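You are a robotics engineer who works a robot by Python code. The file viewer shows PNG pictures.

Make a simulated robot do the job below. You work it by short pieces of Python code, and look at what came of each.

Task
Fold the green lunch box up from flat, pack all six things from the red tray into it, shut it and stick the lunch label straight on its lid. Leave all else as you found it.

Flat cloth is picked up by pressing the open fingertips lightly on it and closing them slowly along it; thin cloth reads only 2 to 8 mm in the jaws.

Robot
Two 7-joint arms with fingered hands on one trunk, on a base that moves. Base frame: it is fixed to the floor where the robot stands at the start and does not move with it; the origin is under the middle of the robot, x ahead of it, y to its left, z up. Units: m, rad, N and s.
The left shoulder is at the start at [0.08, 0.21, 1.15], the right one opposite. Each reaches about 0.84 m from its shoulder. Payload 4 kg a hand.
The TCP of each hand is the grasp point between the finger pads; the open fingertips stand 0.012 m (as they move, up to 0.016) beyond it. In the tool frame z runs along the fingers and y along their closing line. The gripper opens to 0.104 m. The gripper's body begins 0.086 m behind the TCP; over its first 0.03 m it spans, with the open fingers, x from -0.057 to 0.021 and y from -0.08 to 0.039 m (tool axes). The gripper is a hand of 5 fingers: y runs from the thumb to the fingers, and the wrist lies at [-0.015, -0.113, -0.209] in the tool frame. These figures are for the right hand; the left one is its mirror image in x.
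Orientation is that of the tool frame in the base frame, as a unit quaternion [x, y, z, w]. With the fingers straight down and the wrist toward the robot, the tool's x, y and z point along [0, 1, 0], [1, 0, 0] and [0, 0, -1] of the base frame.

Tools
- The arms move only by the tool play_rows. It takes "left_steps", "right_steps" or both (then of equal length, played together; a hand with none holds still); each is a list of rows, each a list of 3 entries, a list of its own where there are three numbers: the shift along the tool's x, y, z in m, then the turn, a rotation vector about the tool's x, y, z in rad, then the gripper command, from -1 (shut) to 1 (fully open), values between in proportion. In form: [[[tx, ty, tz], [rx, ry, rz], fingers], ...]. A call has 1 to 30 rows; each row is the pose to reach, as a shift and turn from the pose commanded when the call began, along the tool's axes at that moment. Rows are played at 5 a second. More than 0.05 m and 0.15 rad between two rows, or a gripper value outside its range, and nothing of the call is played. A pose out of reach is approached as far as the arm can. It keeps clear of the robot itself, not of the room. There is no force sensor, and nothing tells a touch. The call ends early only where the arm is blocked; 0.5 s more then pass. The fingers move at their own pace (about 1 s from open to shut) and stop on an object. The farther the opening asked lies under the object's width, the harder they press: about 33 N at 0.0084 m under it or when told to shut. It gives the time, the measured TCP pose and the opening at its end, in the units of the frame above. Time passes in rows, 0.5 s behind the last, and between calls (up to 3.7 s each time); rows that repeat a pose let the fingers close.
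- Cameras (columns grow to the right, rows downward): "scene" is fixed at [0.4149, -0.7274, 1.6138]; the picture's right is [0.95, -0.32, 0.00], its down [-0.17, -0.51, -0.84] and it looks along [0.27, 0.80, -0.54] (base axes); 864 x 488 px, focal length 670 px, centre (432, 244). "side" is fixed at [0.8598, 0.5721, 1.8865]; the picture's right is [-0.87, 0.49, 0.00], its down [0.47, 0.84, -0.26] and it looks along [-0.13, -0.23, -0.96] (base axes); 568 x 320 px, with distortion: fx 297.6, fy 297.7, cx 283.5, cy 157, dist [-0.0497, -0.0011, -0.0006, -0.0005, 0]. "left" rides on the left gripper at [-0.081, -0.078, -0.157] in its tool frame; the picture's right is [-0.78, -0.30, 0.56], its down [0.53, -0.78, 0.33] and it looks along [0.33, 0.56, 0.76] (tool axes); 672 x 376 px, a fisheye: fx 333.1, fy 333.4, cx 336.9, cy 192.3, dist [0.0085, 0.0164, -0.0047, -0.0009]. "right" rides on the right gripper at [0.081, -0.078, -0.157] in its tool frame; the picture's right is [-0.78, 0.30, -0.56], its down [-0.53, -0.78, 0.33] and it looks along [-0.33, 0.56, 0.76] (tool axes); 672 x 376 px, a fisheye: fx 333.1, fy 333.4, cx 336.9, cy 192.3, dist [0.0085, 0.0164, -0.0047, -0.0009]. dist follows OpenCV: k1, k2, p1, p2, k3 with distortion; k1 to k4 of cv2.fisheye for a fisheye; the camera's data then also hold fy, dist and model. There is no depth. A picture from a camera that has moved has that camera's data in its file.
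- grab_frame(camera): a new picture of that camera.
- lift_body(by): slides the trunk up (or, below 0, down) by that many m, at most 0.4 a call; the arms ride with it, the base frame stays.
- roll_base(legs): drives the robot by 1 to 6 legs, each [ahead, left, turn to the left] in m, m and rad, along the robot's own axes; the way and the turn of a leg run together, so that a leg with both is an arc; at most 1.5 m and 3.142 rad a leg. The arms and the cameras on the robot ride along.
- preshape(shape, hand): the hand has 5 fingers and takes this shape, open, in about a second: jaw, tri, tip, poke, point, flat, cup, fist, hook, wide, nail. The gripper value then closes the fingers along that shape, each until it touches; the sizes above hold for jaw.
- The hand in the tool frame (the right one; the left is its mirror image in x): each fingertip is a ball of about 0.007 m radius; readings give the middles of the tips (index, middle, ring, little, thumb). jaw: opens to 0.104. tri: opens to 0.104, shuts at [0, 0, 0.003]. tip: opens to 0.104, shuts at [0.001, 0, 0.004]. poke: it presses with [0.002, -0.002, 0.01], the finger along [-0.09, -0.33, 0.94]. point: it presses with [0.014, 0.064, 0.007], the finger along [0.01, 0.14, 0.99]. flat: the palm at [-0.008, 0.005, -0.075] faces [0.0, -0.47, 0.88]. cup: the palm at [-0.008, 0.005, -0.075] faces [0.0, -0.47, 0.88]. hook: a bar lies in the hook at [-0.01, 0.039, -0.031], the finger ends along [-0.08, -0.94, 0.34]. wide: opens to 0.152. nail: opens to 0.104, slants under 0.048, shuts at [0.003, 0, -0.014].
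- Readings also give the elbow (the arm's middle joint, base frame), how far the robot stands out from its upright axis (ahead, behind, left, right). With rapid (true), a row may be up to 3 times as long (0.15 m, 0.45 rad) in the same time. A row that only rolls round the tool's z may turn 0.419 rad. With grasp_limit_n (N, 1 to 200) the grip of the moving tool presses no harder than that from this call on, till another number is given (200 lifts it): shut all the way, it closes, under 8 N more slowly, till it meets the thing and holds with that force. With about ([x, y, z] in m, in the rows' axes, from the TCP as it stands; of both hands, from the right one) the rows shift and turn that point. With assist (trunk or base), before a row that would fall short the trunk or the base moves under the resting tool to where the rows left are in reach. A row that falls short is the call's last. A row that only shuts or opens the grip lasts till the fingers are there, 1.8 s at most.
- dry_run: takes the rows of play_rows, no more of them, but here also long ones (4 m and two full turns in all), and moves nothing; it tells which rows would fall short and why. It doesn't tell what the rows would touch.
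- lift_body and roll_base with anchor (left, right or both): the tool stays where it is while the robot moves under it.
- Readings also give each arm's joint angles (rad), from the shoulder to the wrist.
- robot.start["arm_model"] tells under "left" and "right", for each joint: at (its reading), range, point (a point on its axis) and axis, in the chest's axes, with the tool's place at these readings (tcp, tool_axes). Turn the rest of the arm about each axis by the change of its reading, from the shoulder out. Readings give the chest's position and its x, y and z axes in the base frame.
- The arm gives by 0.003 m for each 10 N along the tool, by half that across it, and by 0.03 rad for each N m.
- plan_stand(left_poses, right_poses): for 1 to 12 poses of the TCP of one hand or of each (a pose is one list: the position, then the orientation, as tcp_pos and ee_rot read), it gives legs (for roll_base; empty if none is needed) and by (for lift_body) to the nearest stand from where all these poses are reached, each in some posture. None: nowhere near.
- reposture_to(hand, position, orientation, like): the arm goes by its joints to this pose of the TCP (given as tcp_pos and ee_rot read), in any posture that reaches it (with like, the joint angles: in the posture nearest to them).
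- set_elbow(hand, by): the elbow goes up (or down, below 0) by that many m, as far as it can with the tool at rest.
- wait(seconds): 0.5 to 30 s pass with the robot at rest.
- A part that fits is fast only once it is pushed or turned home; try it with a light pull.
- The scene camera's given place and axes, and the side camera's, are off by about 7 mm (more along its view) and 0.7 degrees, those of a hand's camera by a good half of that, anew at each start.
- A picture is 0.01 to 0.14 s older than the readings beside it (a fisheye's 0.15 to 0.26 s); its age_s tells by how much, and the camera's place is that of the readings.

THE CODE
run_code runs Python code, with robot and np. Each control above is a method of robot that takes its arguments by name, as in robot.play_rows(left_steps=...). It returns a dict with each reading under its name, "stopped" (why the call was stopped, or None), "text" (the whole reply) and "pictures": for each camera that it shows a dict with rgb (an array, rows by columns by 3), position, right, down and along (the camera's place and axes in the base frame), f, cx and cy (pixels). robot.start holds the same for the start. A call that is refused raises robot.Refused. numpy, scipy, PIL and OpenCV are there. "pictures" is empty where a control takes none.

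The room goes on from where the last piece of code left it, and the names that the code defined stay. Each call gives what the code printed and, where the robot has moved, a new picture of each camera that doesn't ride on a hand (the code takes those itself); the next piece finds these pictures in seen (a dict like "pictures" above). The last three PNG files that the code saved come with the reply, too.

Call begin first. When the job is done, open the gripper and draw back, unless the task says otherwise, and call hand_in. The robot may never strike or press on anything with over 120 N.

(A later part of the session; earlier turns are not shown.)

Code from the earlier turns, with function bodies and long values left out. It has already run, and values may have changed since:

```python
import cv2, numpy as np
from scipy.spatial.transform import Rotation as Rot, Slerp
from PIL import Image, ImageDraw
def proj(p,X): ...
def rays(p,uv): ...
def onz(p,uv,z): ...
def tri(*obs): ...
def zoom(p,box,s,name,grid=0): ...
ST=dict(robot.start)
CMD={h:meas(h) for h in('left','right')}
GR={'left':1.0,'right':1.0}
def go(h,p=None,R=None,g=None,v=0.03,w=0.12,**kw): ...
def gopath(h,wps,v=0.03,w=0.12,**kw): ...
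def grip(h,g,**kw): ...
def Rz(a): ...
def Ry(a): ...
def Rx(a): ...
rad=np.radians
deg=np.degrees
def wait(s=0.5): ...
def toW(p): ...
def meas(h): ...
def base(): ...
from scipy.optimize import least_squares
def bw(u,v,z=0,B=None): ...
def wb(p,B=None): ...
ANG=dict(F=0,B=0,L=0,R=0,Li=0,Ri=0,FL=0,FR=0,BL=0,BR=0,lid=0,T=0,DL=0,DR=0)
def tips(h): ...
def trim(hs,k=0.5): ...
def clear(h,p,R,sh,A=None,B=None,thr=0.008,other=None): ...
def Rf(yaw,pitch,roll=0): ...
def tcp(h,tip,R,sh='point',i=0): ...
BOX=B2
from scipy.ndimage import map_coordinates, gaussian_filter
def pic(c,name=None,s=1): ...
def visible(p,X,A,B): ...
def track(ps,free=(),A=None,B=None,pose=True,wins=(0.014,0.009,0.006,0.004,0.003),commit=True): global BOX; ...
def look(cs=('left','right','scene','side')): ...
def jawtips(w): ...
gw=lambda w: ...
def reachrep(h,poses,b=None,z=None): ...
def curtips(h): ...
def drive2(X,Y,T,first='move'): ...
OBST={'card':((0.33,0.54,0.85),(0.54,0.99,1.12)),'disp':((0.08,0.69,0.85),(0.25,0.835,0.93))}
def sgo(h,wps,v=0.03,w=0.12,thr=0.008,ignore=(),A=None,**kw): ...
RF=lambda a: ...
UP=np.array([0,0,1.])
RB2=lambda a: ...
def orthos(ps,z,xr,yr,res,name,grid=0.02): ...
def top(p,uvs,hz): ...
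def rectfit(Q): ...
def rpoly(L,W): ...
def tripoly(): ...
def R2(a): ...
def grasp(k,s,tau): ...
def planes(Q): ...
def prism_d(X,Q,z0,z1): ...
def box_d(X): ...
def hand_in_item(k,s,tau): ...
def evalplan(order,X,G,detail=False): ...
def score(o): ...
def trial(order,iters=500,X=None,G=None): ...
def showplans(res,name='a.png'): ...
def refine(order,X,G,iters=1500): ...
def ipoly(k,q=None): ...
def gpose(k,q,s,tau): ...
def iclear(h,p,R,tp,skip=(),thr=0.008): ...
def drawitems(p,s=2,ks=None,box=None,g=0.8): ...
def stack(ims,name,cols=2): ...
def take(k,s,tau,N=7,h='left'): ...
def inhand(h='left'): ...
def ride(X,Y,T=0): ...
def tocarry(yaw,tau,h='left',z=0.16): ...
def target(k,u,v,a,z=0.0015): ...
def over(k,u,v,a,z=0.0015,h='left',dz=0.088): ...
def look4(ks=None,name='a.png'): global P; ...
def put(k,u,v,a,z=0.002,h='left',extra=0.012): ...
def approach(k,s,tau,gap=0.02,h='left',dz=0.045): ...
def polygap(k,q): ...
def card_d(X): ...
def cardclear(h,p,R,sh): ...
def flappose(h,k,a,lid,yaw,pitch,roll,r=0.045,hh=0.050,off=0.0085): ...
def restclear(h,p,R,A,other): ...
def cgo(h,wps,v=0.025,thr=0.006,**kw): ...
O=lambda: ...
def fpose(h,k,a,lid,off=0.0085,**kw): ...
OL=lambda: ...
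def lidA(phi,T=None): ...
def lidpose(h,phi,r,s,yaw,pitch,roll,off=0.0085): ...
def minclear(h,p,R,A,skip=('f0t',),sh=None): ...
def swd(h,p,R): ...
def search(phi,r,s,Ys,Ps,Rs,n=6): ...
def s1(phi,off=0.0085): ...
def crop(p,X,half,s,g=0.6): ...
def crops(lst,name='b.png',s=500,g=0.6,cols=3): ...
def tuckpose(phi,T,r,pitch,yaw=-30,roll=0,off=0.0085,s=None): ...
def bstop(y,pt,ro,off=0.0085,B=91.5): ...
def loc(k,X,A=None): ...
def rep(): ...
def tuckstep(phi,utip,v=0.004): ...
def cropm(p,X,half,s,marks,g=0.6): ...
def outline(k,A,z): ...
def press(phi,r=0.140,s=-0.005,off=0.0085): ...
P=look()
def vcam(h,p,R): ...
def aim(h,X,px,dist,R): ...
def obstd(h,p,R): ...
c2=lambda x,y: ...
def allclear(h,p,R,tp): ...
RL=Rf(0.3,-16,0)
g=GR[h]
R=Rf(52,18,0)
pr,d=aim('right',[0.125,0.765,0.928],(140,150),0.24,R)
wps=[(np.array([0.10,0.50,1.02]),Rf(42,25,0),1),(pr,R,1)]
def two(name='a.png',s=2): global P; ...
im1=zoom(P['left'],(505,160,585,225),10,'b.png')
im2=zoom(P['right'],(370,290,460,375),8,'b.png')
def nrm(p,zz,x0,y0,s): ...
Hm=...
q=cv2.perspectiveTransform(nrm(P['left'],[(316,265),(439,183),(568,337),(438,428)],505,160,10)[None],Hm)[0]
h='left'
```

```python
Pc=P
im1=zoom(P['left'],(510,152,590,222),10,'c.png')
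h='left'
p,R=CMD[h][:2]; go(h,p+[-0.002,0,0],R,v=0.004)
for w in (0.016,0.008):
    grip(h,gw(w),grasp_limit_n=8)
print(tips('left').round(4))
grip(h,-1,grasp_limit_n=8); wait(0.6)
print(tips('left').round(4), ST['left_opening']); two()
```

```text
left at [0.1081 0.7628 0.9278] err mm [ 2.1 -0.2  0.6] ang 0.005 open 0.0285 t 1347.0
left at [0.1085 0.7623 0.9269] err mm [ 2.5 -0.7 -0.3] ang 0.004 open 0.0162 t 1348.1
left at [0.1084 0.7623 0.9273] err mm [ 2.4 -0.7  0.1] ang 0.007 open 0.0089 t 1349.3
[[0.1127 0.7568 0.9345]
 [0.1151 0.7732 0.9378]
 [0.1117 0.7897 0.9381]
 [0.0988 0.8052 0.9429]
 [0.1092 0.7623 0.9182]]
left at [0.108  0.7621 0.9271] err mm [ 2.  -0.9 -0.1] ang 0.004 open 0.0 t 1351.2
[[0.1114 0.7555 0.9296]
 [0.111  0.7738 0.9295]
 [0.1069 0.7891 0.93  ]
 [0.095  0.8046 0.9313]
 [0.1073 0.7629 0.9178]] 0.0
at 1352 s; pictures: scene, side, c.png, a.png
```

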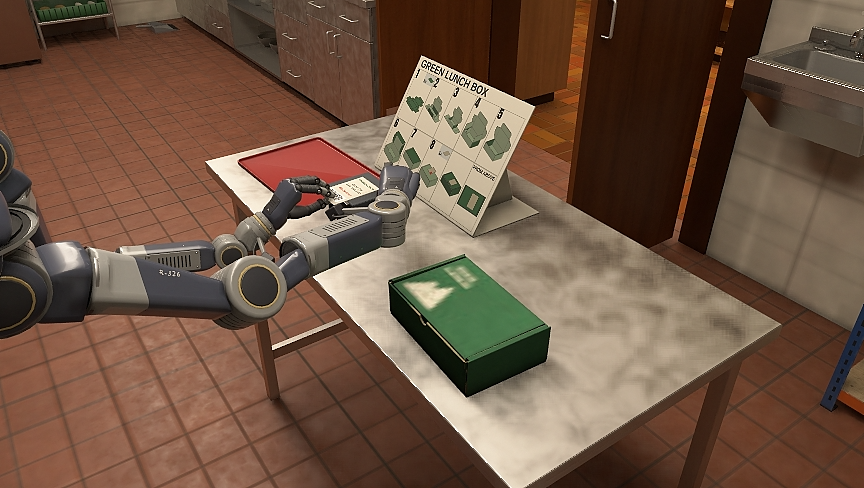

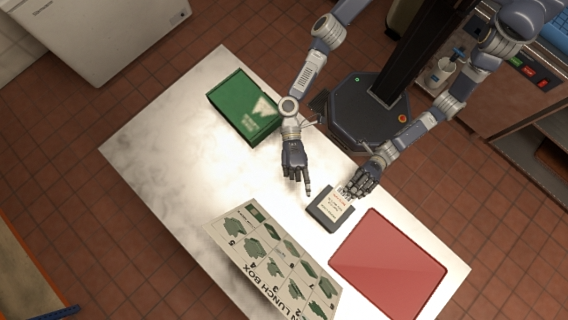

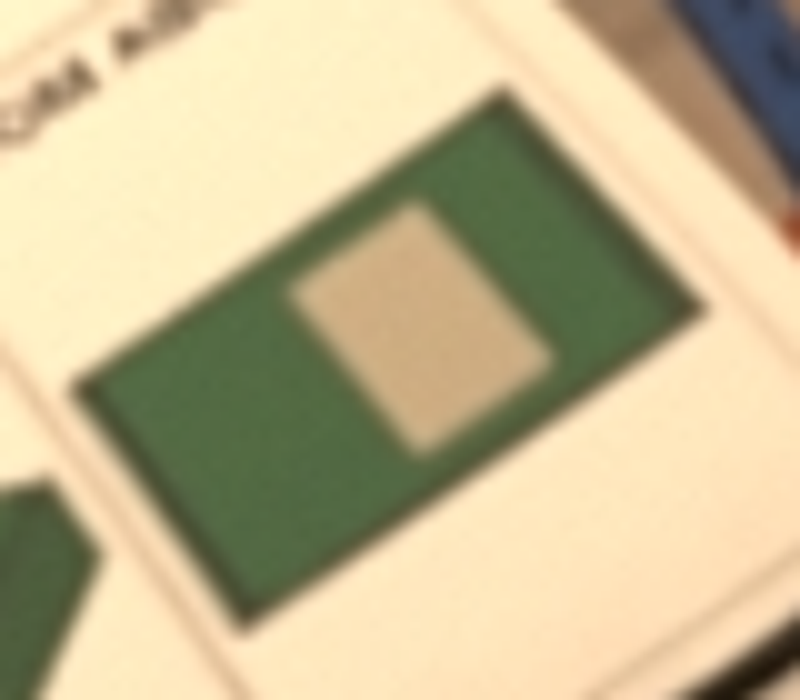

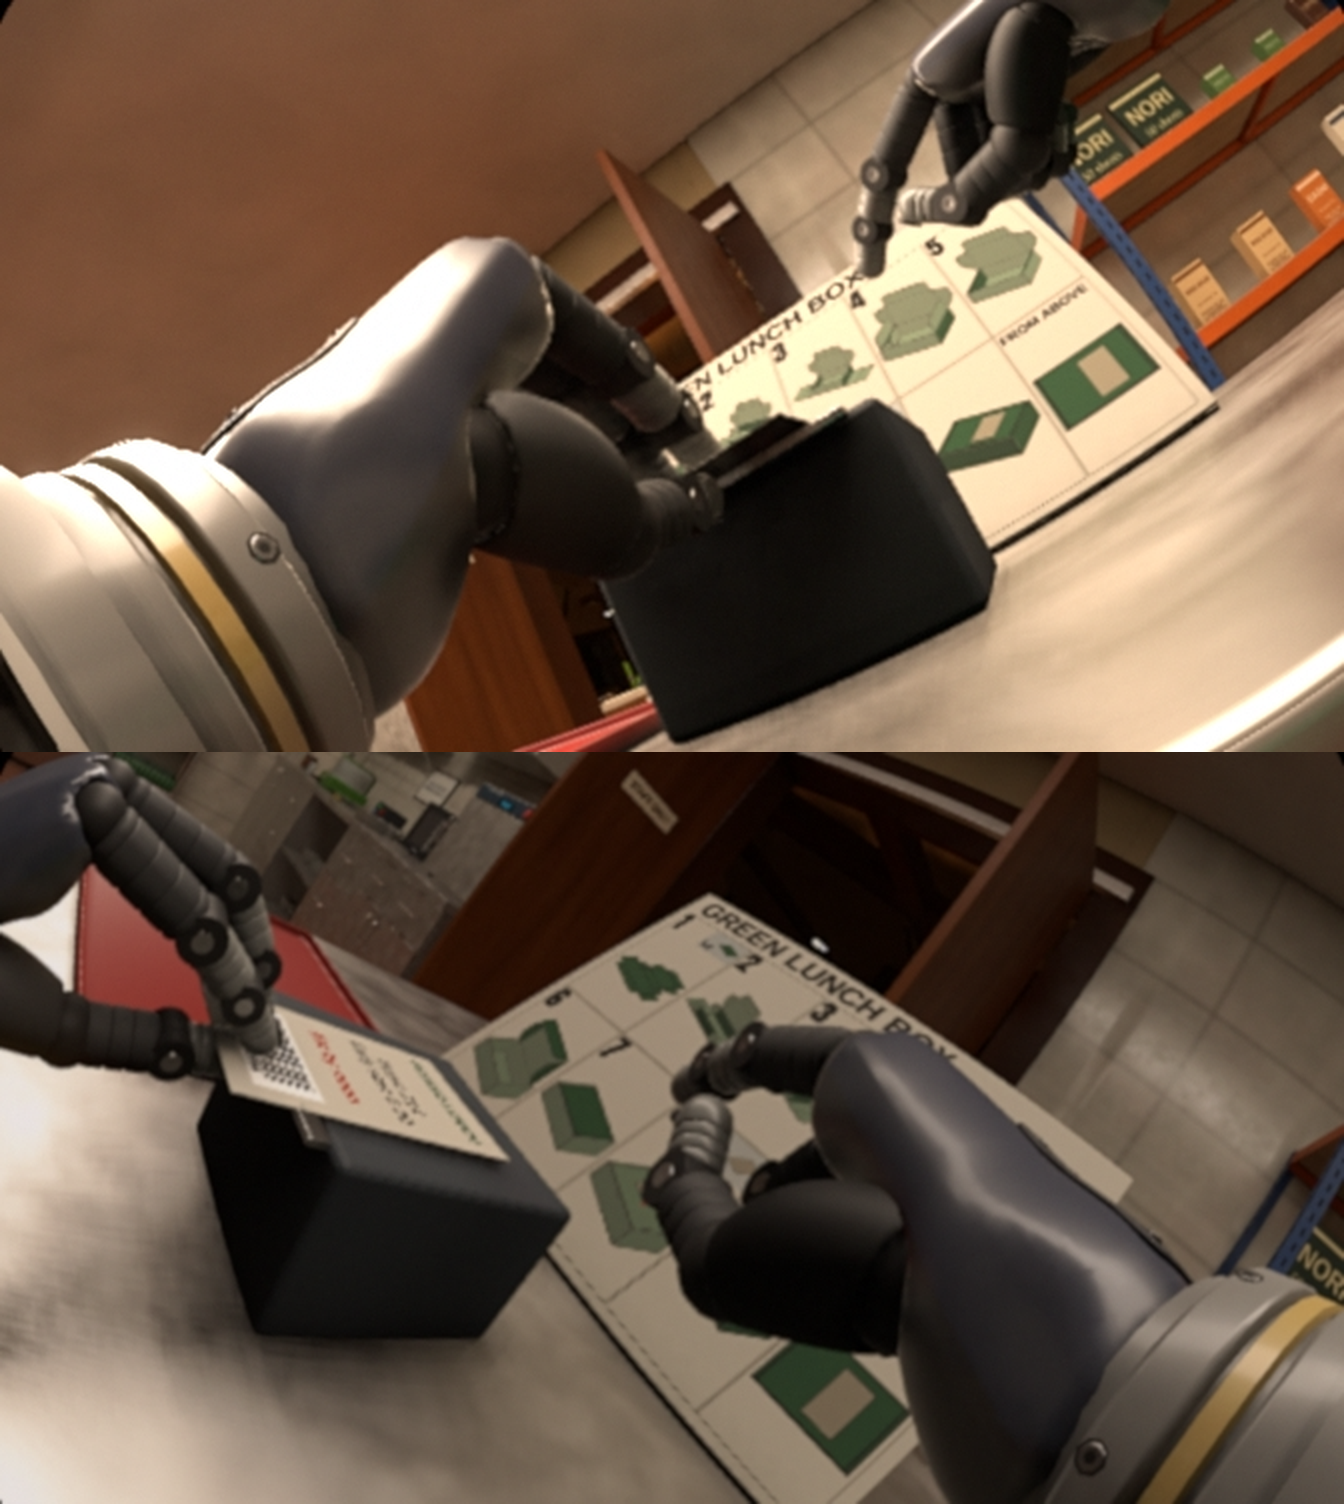

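```python
def nrm2(p,zz,x0,y0,s):
    uv=np.array([[(x+.5)/s-.5+x0,(y+.5)/s-.5+y0] for x,y in zz]); d=rays(p,uv); c=d.mean(0); c/=np.linalg.norm(c); e1=np.cross(c,[0,0,1]); e1/=np.linalg.norm(e1); e2=np.cross(c,e1); return np.c_[d@e1/(d@c),d@e2/(d@c)].astype(np.float32)
N_=nrm2(Pc['left'],[(66,386),(506,83),(711,311),(243,638),(284,291),(417,196),(559,358),(421,463)],510,152,10)
Hm=cv2.getPerspectiveTransform(N_[:4],np.float32([[.0815,.1235],[.0815,-.1235],[-.0815,-.1235],[-.0815,.1235]]))
q=cv2.perspectiveTransform(N_[4:][None],Hm)[0]; print(q.round(4),q.mean(0))
ims=[]
for dz in (0.004,0.008,0.012):
    p,R=CMD[h][:2]; go(h,p+[0,0,dz],R,v=0.002); wait(0.5)
    ims.append(zoom(pic('right'),(60,70,300,260),3.3,'c.png'))
ims.append(zoom(pic('left'),(280,150,520,340),3.3,'c.png'))
stack(ims,'a.png'); print(tips('left').round(4))
import os; os.remove('c.png')
```

```text
[[ 0.0572  0.0191]
 [ 0.0584 -0.0561]
 [-0.0558 -0.0579]
 [-0.0592  0.0184]] [ 0.0002 -0.0191]
left at [0.1079 0.7615 0.9308] err mm [ 1.9 -1.5 -0.4] ang 0.005 open 0.0 t 1353.2
left at [0.1076 0.7616 0.9382] err mm [ 1.6 -1.4 -1. ] ang 0.005 open 0.0 t 1354.6
left at [0.1063 0.7639 0.9516] err mm [0.3 0.9 0.4] ang 0.004 open 0.0 t 1356.8
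[[0.112  0.7577 0.9542]
 [0.1115 0.7747 0.9526]
 [0.108  0.7898 0.9519]
 [0.0961 0.8056 0.9552]
 [0.1091 0.7638 0.942 ]]
at 1357 s; pictures: scene, side, a.png
```

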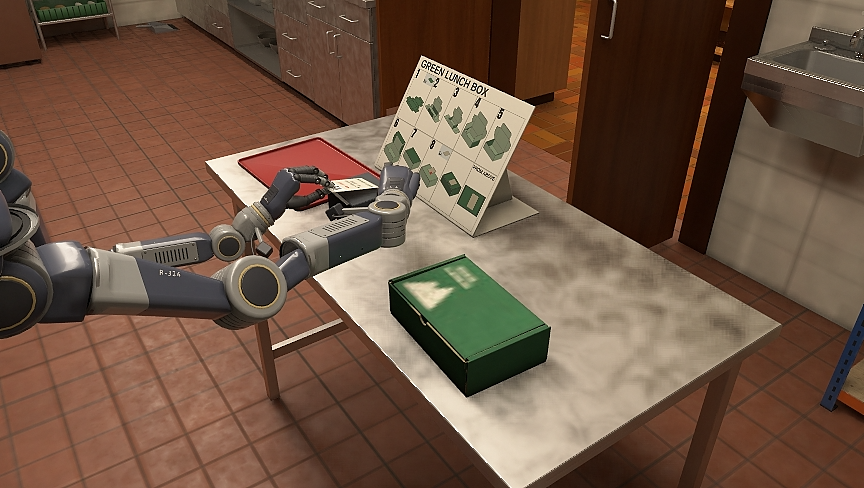

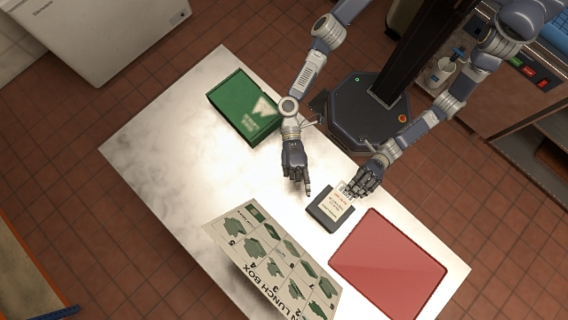

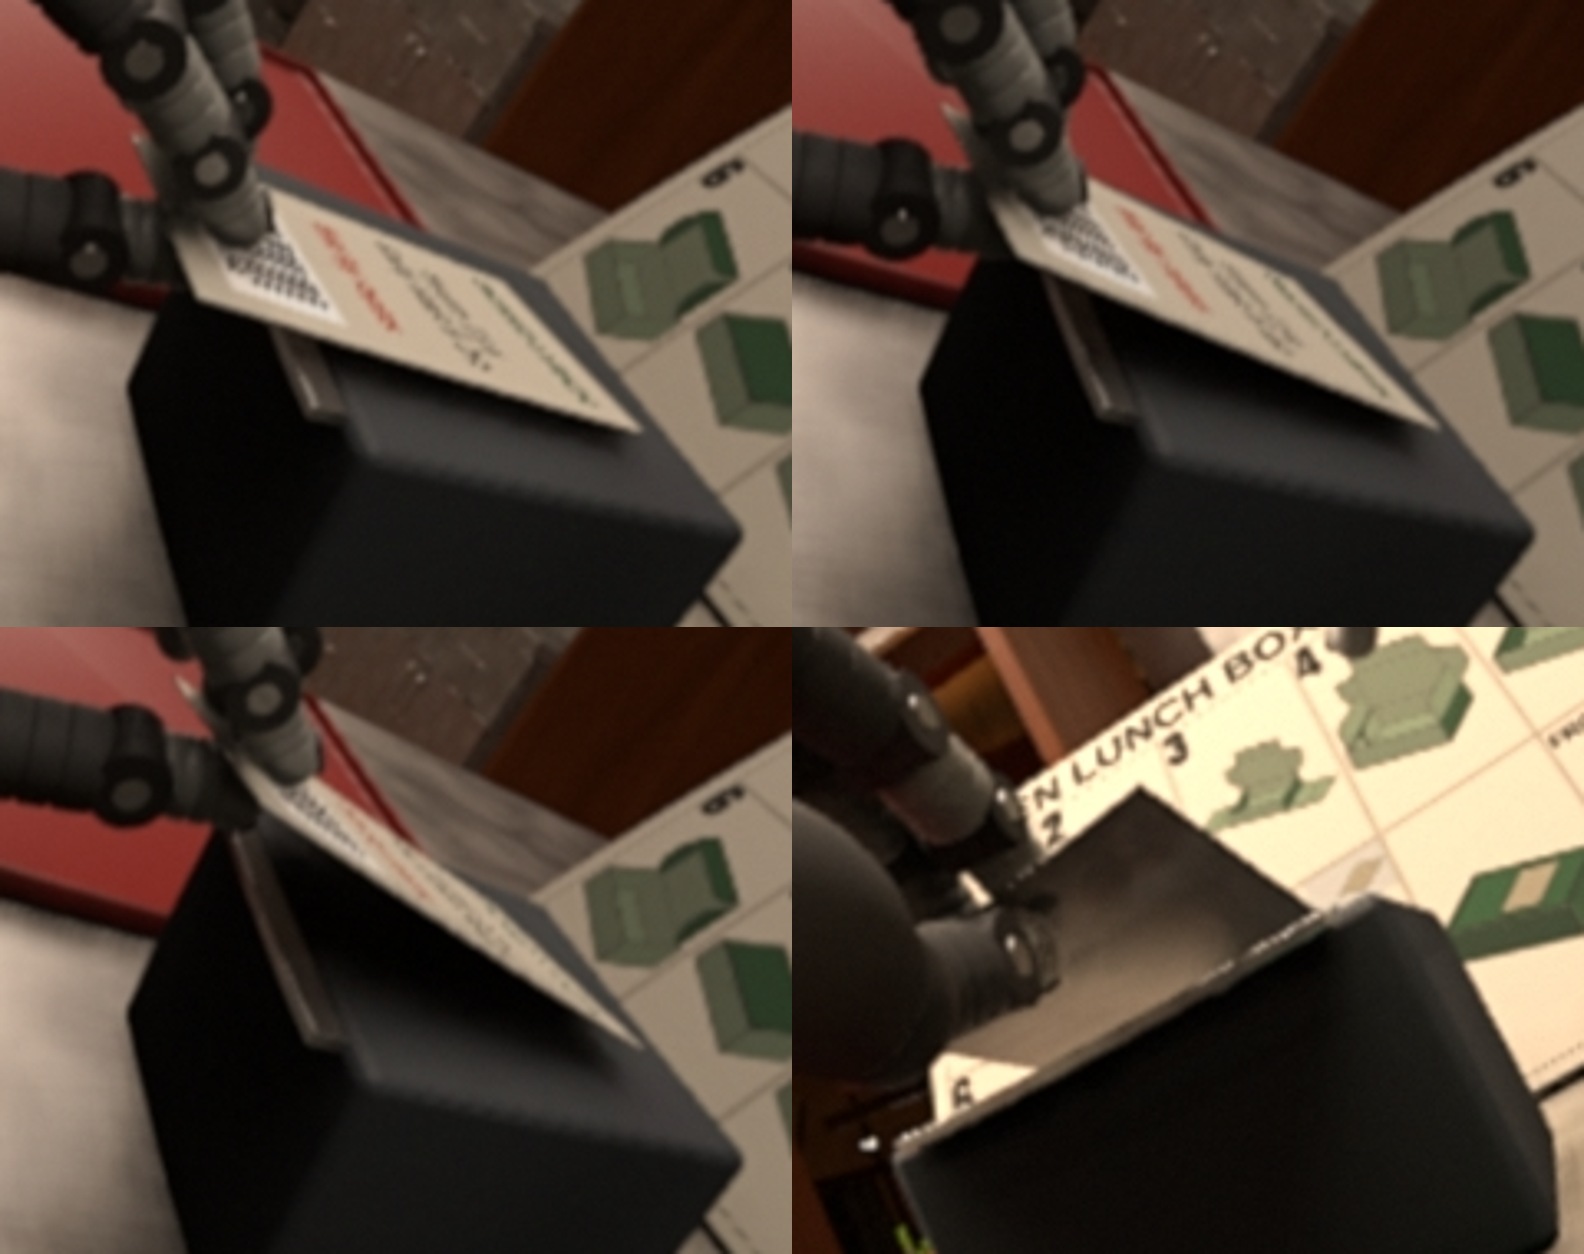

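```python
ims=[]
for dz in (0.01,0.01,0.015):
    p,R=CMD[h][:2]; go(h,p+[0,0,dz],R,v=0.002); wait(0.5)
    ims.append(zoom(pic('right'),(80,20,320,210),3.3,'a.png'))
ims.append(zoom(pic('left'),(280,150,520,340),3.3,'a.png'))
stack(ims,'a.png'); print(tips('left').round(4))
```

```text
left at [0.1069 0.7618 0.9604] err mm [ 0.9 -1.2 -0.8] ang 0.004 open 0.0 t 1358.6
left at [0.1063 0.7637 0.9702] err mm [ 0.3  0.7 -1. ] ang 0.004 open 0.0 t 1360.3
left at [0.108  0.7629 0.986 ] err mm [ 2.  -0.1 -0.2] ang 0.004 open 0.0 t 1362.9
[[0.1125 0.7569 0.9908]
 [0.1122 0.7726 0.9891]
 [0.1081 0.7896 0.9882]
 [0.0967 0.8049 0.9918]
 [0.1104 0.7627 0.9792]]
at 1363 s; pictures: scene, side, a.png
```

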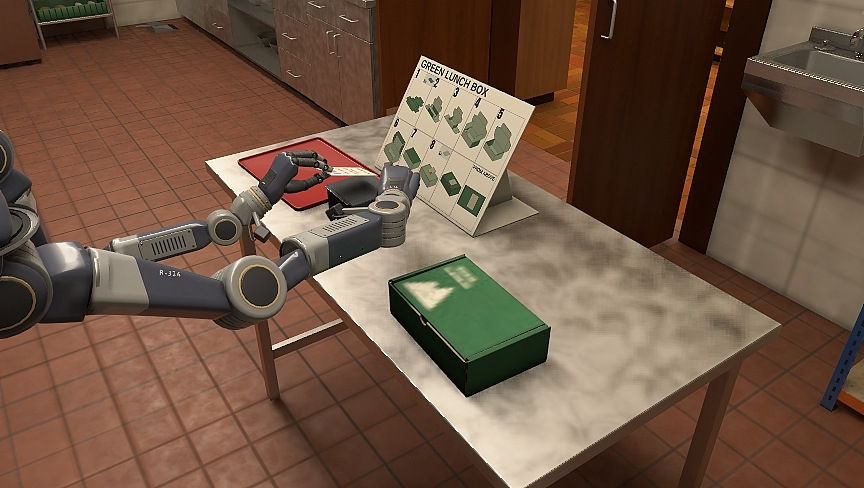

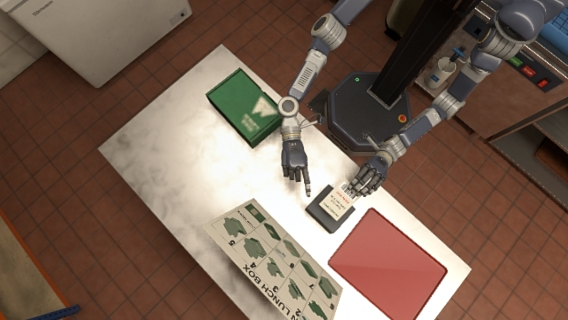

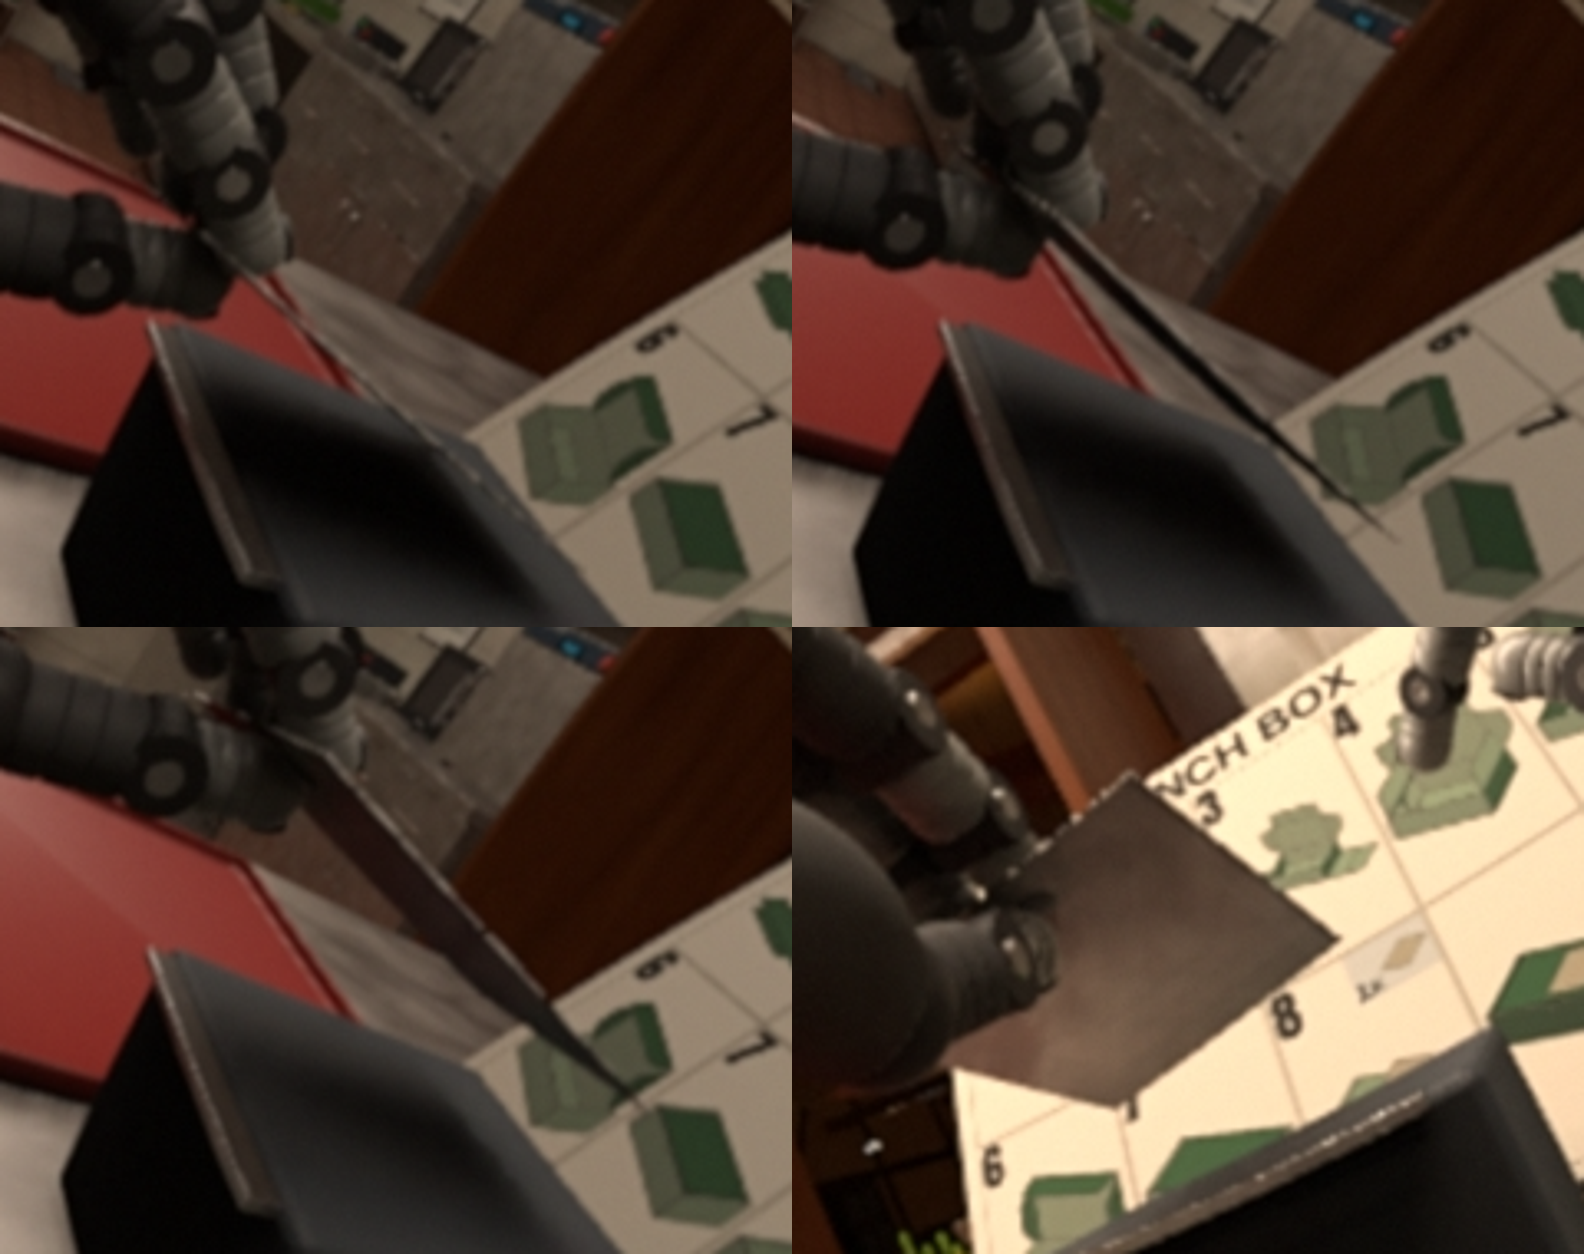

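```python
del OBST['label']
PL0=look()
h='left'; p,R=CMD[h][:2]
gopath(h,[(p+[-0.01,0,0.04],R,-1),(np.array([0.02,0.765,1.04]),R,-1)],v=0.01)
cgo('right',[(np.array([0.15,0.55,1.03]),Rf(48,25,0),1),(np.array([0.05,0.43,1.10]),Rf(40,35,0),1)])
drive2(-0.49,0.17,rad(4),'move')
b=base(); zc=ST['chest position'][2]
for h in CMD: print(h,meas(h)[0],toW(ST[h+'_elbow']))
two(); print(ST['left_opening'],GR)
```

```text
left at [0.0208 0.7654 1.0407] err mm [0.8 0.4 0.7] ang 0.019 open 0.0 t 1366.4
card 0.16
every row is in reach
right fingertips at the last pose, as now bent (base frame): [[0.657, 0.267, 1.126], [0.628, 0.181, 1.147], [0.638, 0.169, 1.15], [0.647, 0.16, 1.154], [0.632, 0.236, 1.136]]
right at [0.0544 0.4294 1.0987] err mm [ 4.4 -0.6 -1.3] ang 0.009 open 0.096 t 1370.2
ride: clear
base [-0.4858  0.1748  0.0775] None
left [0.0738 0.4239 1.0401] [-0.4412  0.3977  0.8735]
right [0.1312 0.0896 1.0981] [-0.2109 -0.2657  1.1807]
0.0 {'left': -1.0, 'right': 1.0}
at 1374 s; pictures: scene, side, a.png
```

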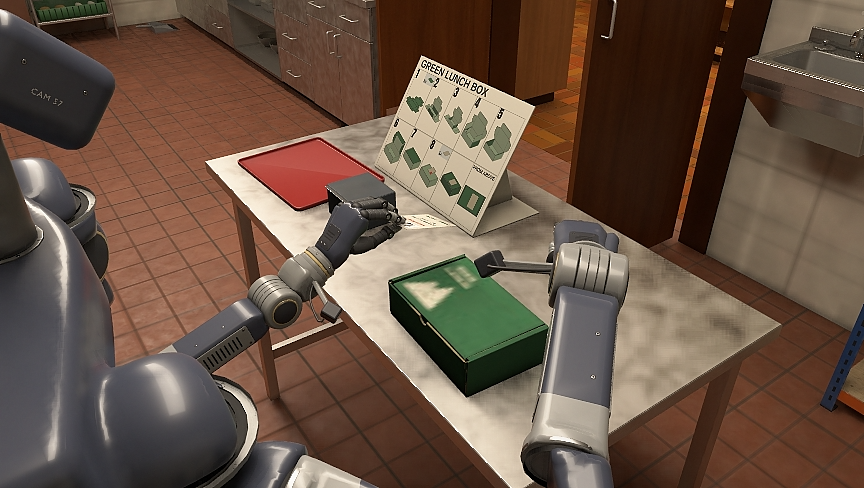

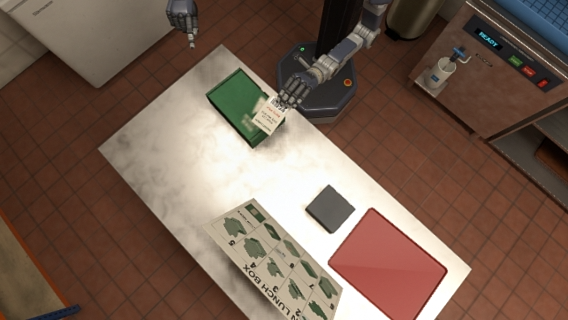

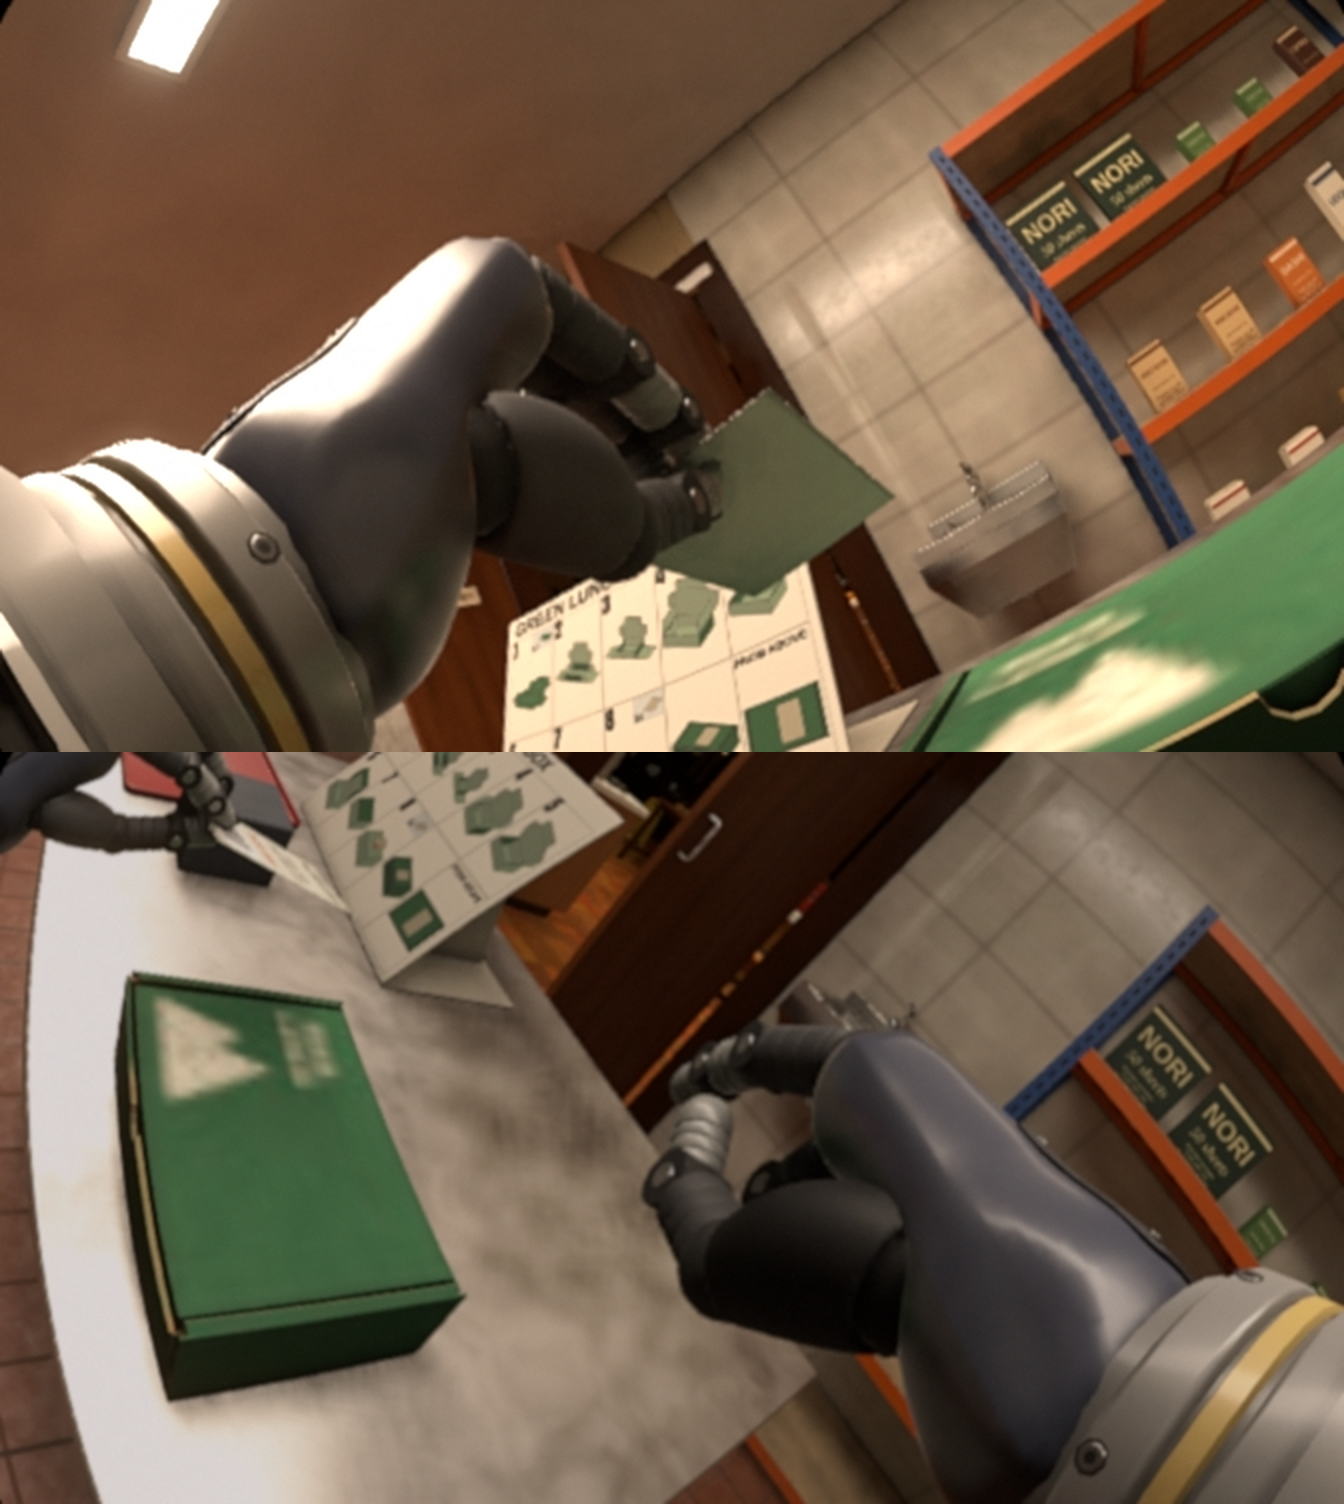

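```python
track(list(P.values()),())
hd=deg(BOX[2]); du=Rz(BOX[2])[:,0]; dv=Rz(BOX[2])[:,1]
LC=np.array([[0.057,0.038,0],[0.057,-0.038,0],[-0.057,-0.038,0],[-0.057,0.038,0]])  # FL, FR, NR, NL
def lpose(z): return np.array(z[:3]), Rz(z[3])@Ry(z[4])@Rx(z[5])
def lpts(z,Q=LC): c,R=lpose(z); return c+Q@R.T
def fitcorners(z0,obs):
    def f(z):
        X=lpts(z); return np.concatenate([(proj(p,X[i:i+1])-uv).ravel() for p,i,uv in obs]+[(z-z0)*[20,20,20,2,2,2]])
    s=least_squares(f,z0,x_scale=0.01); print('corner res',s.fun[:-6].round(1)); return s.x
pL,RL_=meas('left')
z0=np.r_[pL+0.048*RL_[:,2],rad(4.5),rad(20),rad(-5)]
ZL=fitcorners(z0,[(P['left'],2,c2(768,390)),(P['left'],1,c2(894,495)),(P['left'],0,c2(757,597)),(P['right'],1,c2(350,160)),(P['right'],2,c2(212,76))])
def lrep(z):
    c,R=lpose(z); print('label centre',wb(c).round(4),'yaw %.1f tilt %.1f roll %.1f'%(deg(z[3]-BOX[2]),deg(z[4]),deg(z[5])),'corners',np.array([wb(x) for x in lpts(z)]).round(4).tolist())
    if GR['left']<0: print('  tips in label',((tips('left')-c)@R).round(4).tolist())
lrep(ZL)
def ledge(n=0.004):
    out=[];tg=[]
    for a,b_ in zip(LC,np.roll(LC,-1,0)):
        m=int(np.linalg.norm(b_-a)/n)
        for t in (np.arange(m)+0.5)/m: out.append(a+(b_-a)*t); tg.append((b_-a)/np.linalg.norm(b_-a))
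    return np.array(out),np.array(tg)
def lshow(z,name='a.png',cs=('left','right','scene','side'),hs=(90,110,60,30)):
    E,_=ledge(0.006); c,_=lpose(z)
    stack([cropm(P[k],c,hh,700,[('magenta',lpts(z,E))],g=0.8) for k,hh in zip(cs,hs)],name)
lshow(ZL)
```

```text
BOX [ 0.1323  0.3001 -0.0496] {} res 0.4 [40, 279, 229, 279]
corner res [-1.8 -0.9  0.5 -0.4 -1.2  0.6  1.8  1.4  0.1  3.2]
label centre [-0.0207  0.1275  0.1736] yaw 7.3 tilt 17.1 roll -8.2 corners [[0.027, 0.1715, 0.1516], [0.0397, 0.0973, 0.162], [-0.0683, 0.0834, 0.1956], [-0.0811, 0.1576, 0.1852]]
  tips in label [[-0.0437, -0.0077, 0.0051], [-0.0435, 0.0081, 0.0056], [-0.048, 0.0252, 0.0066], [-0.0589, 0.0404, 0.0085], [-0.0449, -0.0, -0.0051]]
at 1374 s; pictures: a.png
```

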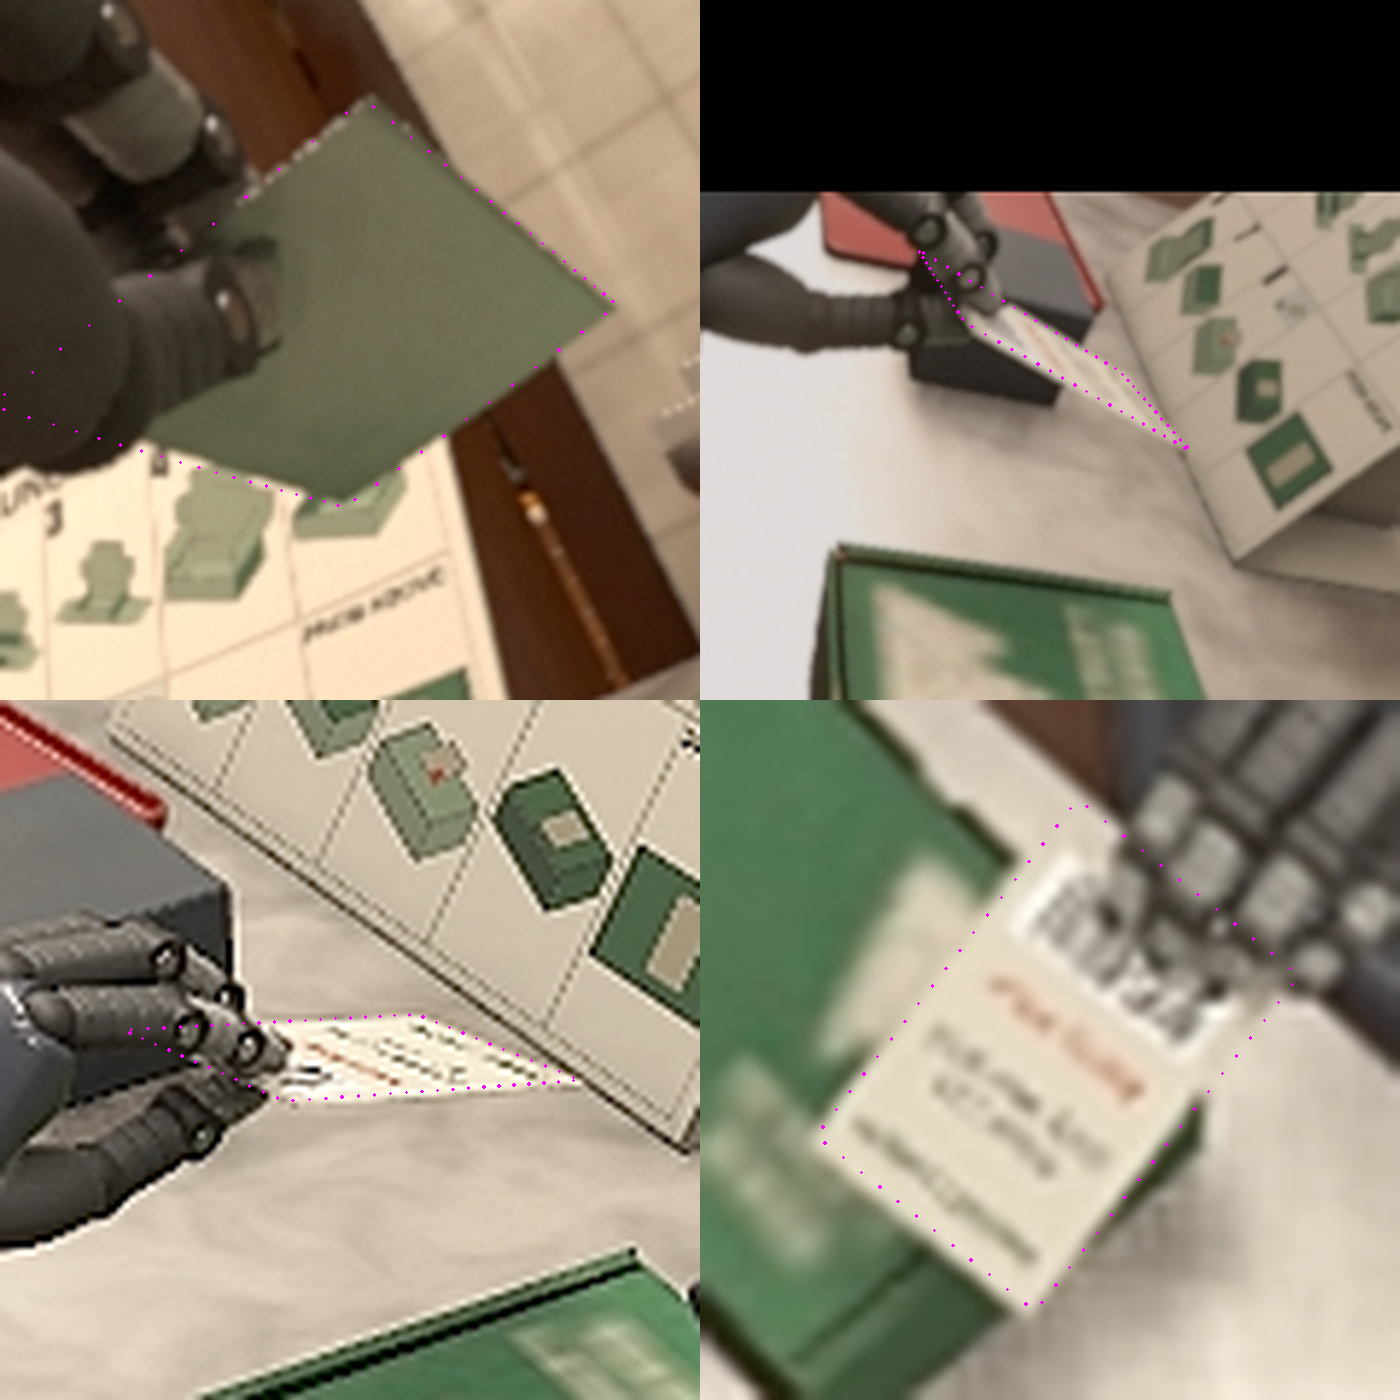

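```python
def ltrack(ps,z0,wins=(0.006,0.004,0.0025,0.002),flat=None,useocc=True):
    E,Tg=ledge(0.003); z=np.array(z0,float)
    ims=[np.sqrt(gaussian_filter(p['rgb'].astype(float),(0.6,0.6,0))) for p in ps]
    for win in wins:
        X=lpts(z,E); X2=lpts(z,E+0.002*Tg); obs=[]
        for p,im in zip(ps,ims):
            ok=visible(p,X+[0,0,0.002],ANG,BOX); idx=np.where(ok)[0]
            if len(idx)==0: continue
            uv=proj(p,X[idx]); tg=proj(p,X2[idx])-uv; tg/=np.linalg.norm(tg,axis=1,keepdims=True)+1e-9; nr=np.c_[-tg[:,1],tg[:,0]]
            pxm=p['f']/np.linalg.norm(X[idx]-p['position'],axis=1); ts=np.linspace(-1,1,41)[None]*np.maximum(win*pxm,1.5)[:,None]
            def samp(o_): return sum(np.stack([map_coordinates(im[...,c],[uv[:,1,None]+(ts+o_)*nr[:,1,None]+s*tg[:,1,None],uv[:,0,None]+(ts+o_)*nr[:,0,None]+s*tg[:,0,None]],order=1,mode='nearest') for c in range(3)],-1) for s in(-1.5,0,1.5))/3
            G=np.linalg.norm(samp(0.8)-samp(-0.8),axis=2); j=(G*np.exp(-np.linspace(-1,1,41)**2*0.4)).argmax(1); ii=np.arange(len(idx)); good=G[ii,j]>0.6
            obs.append((p,idx[good],(uv+nr*ts[ii,j][:,None])[good],nr[good],pxm[good]))
        zz=z.copy()
        def f(z):
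            Xn=lpts(z,E); return np.concatenate([((proj(p,Xn[i])-m)*n).sum(1)/np.maximum(s*0.001,0.8) for p,i,m,n,s in obs if len(i)]+[(z-zz)*[30,30,30,3,3,3]])
        s=least_squares(f,z,loss='cauchy',f_scale=max(1.2,win*300),x_scale=0.01,max_nfev=10); z=s.x
    print('res',np.median(abs(s.fun)).round(2),[len(o[1]) for o in obs]); return z
ZL=ltrack(list(P.values()),ZL); lrep(ZL)
def inh(z):
    global LIN
    p,R=meas('left'); c,Rl=lpose(z); LIN=(R.T@(c-p),R.T@Rl)
def lnow():
    p,R=meas('left'); e=Rot.from_matrix(R@LIN[1]).as_euler('ZYX'); return np.r_[p+R@LIN[0],e]
inh(ZL)
UL,VL=0.0,-0.019
ZLID=lambda u: 0.0735+(u-0.078)*np.tan(rad(0.8))
def lplace(tilt,dz,du_=0,dv_=0,dyaw=0):
    Rl=Rz(BOX[2]+dyaw)@Ry(rad(tilt)); far=bw(UL+0.057+du_,VL+dv_,ZLID(0.057)+dz); c=far-0.057*Rl[:,0]; R=Rl@LIN[1].T; return c-R@LIN[0],R
for tilt in (24,27,30):
    p,R=lplace(tilt,0); tau=deg(np.arcsin(-R[2,2])); print(tilt,'tau',round(tau,1),wb(p).round(3))
    for t2 in (18,14,11):
        d=0.1015*(du*(-np.cos(rad(t2))+np.cos(rad(tilt)))+UP*(np.sin(rad(t2))-np.sin(rad(tilt))))
        print('    ->',t2,wb(p+d).round(3),clear('left',p+d,R,curtips('left'),thr=0.012),'||',clear('left',p+d,R,jawtips(0.008),thr=0.012))
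```

```text
res 0.37 [90, 108, 103, 101]
label centre [-0.0189  0.1269  0.1733] yaw 8.2 tilt 17.2 roll -6.6 corners [[0.0283, 0.1719, 0.1523], [0.0416, 0.0975, 0.1607], [-0.0662, 0.082, 0.1943], [-0.0795, 0.1564, 0.1859]]
  tips in label [[-0.0455, -0.0062, 0.0052], [-0.045, 0.0096, 0.0054], [-0.0492, 0.0268, 0.006], [-0.06, 0.0422, 0.0075], [-0.0466, 0.0013, -0.0051]]
24 tau 19.2 [-0.039 -0.019  0.116]
    -> 18 [-0.043 -0.019  0.106] F:thp 11 | lid:thp 10 | T:thp 11 || F:thp 7 | lid:thp 6 | T:thp 7
    -> 14 [-0.045 -0.019  0.099] F:thp 4 | lid:thp 3 | T:thp 4 || F:thp 0 | lid:thp -1 | T:thp 0
    -> 11 [-0.046 -0.019  0.094] F:thp -2 | lid:thp -2 | T:thp -1 || F:thp -5 | lid:thp -6 | T:thp -5
27 tau 22.2 [-0.037 -0.019  0.121]
    -> 18 [-0.043 -0.019  0.106] lid:thp 11 || F:thp 10 | lid:thp 8 | T:thp 9
    -> 14 [-0.045 -0.019  0.1  ] F:thp 6 | lid:thp 5 | T:thp 6 || F:thp 3 | lid:thp 1 | T:thp 2
    -> 11 [-0.046 -0.019  0.094] F:thp 1 | lid:thp -1 | T:thp 0 || F:thp -2 | lid:thp -4 | T:thp -3
30 tau 25.2 [-0.034 -0.019  0.126]
    -> 18 [-0.043 -0.019  0.107]  || F:thp 11 | lid:thp 9 | T:thp 11
    -> 14 [-0.045 -0.019  0.1  ] F:thp 8 | lid:thp 6 | T:thp 7 || F:thp 4 | lid:thp 2 | T:thp 4
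    -> 11 [-0.046 -0.019  0.095] F:thp 2 | lid:thp 1 | T:thp 2 || F:thp -1 | lid:thp -3 | T:thp -2
at 1374 s; pictures: none, as the robot has not moved
```

```python
p1,R1=lplace(26,0.05); p2,R2_=lplace(26,0.018)
wps=[(p1,R1,-1),(p2,R2_,-1)]; reachrep('left',wps)
cgo('left',wps,v=0.012,w=0.05); trim('left')
def rtip(u,v,z,yaw=68,pitch=55,roll=10):
    R=Rf(hd+yaw,pitch,roll); return tcp('right',bw(u,v,z),R),R
p,R=rtip(0.062,-0.045,0.135); reachrep('right',[(p,R)])
cgo('right',[(p+[0,-0.03,0.04],R,1),(p,R,1)]); trim('right')
P=look(); track(list(P.values()),())
ZL=ltrack(list(P.values()),lnow()); lrep(ZL); lshow(ZL,hs=(100,110,60,30))
print(ST['left_joint angles'],toW(ST['left_elbow']))
```

```text
left shoulder-wrist 0.34..0.36 wrist ahead 0.36..0.36 left 0.13..0.13 z 0.96..0.99
card 0.318
every row is in reach
left fingertips at the last pose, as now bent (base frame): [[0.721, 0.08, 0.994], [0.717, 0.095, 0.994], [0.71, 0.111, 0.997], [0.697, 0.124, 1.002], [0.713, 0.086, 0.984]]
left at [0.0912 0.2836 0.9904] err mm [-2.7  0.2  0.5] ang 0.002 open 0.0 t 1378.0
right shoulder-wrist 0.52..0.52 wrist ahead 0.60..0.60 left -0.16..-0.16 z 1.17..1.17
card 0.331
every row is in reach
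right fingertips at the last pose, as now bent (base frame): [[0.817, 0.082, 0.988], [0.822, 0.001, 1.036], [0.836, -0.007, 1.039], [0.847, -0.011, 1.041], [0.805, 0.05, 1.012]]
right at [0.1683 0.1941 0.9803] err mm [-0.3  2.2  1.4] ang 0.006 open 0.096 t 1381.6
BOX [ 0.1315  0.2997 -0.0479] {} res 0.43 [112, 201, 99, 256]
res 0.21 [89, 101, 94, 95]
label centre [ 0.0047 -0.0169  0.1163] yaw -0.7 tilt 27.4 roll 1.6 corners [[0.0563, 0.0204, 0.091], [0.0544, -0.0555, 0.0891], [-0.0468, -0.0543, 0.1416], [-0.0449, 0.0217, 0.1434]]
  tips in label [[-0.0446, -0.0074, 0.0033], [-0.0438, 0.0089, 0.0034], [-0.0492, 0.0248, 0.0037], [-0.0599, 0.0408, 0.0037], [-0.0456, -0.0002, -0.0073]]
[-0.12, 0.075, -0.183, 1.728, 1.124, 0.099, -1.239] [-0.4236  0.3914  0.8718]
at 1383 s; pictures: scene, side, a.png
```

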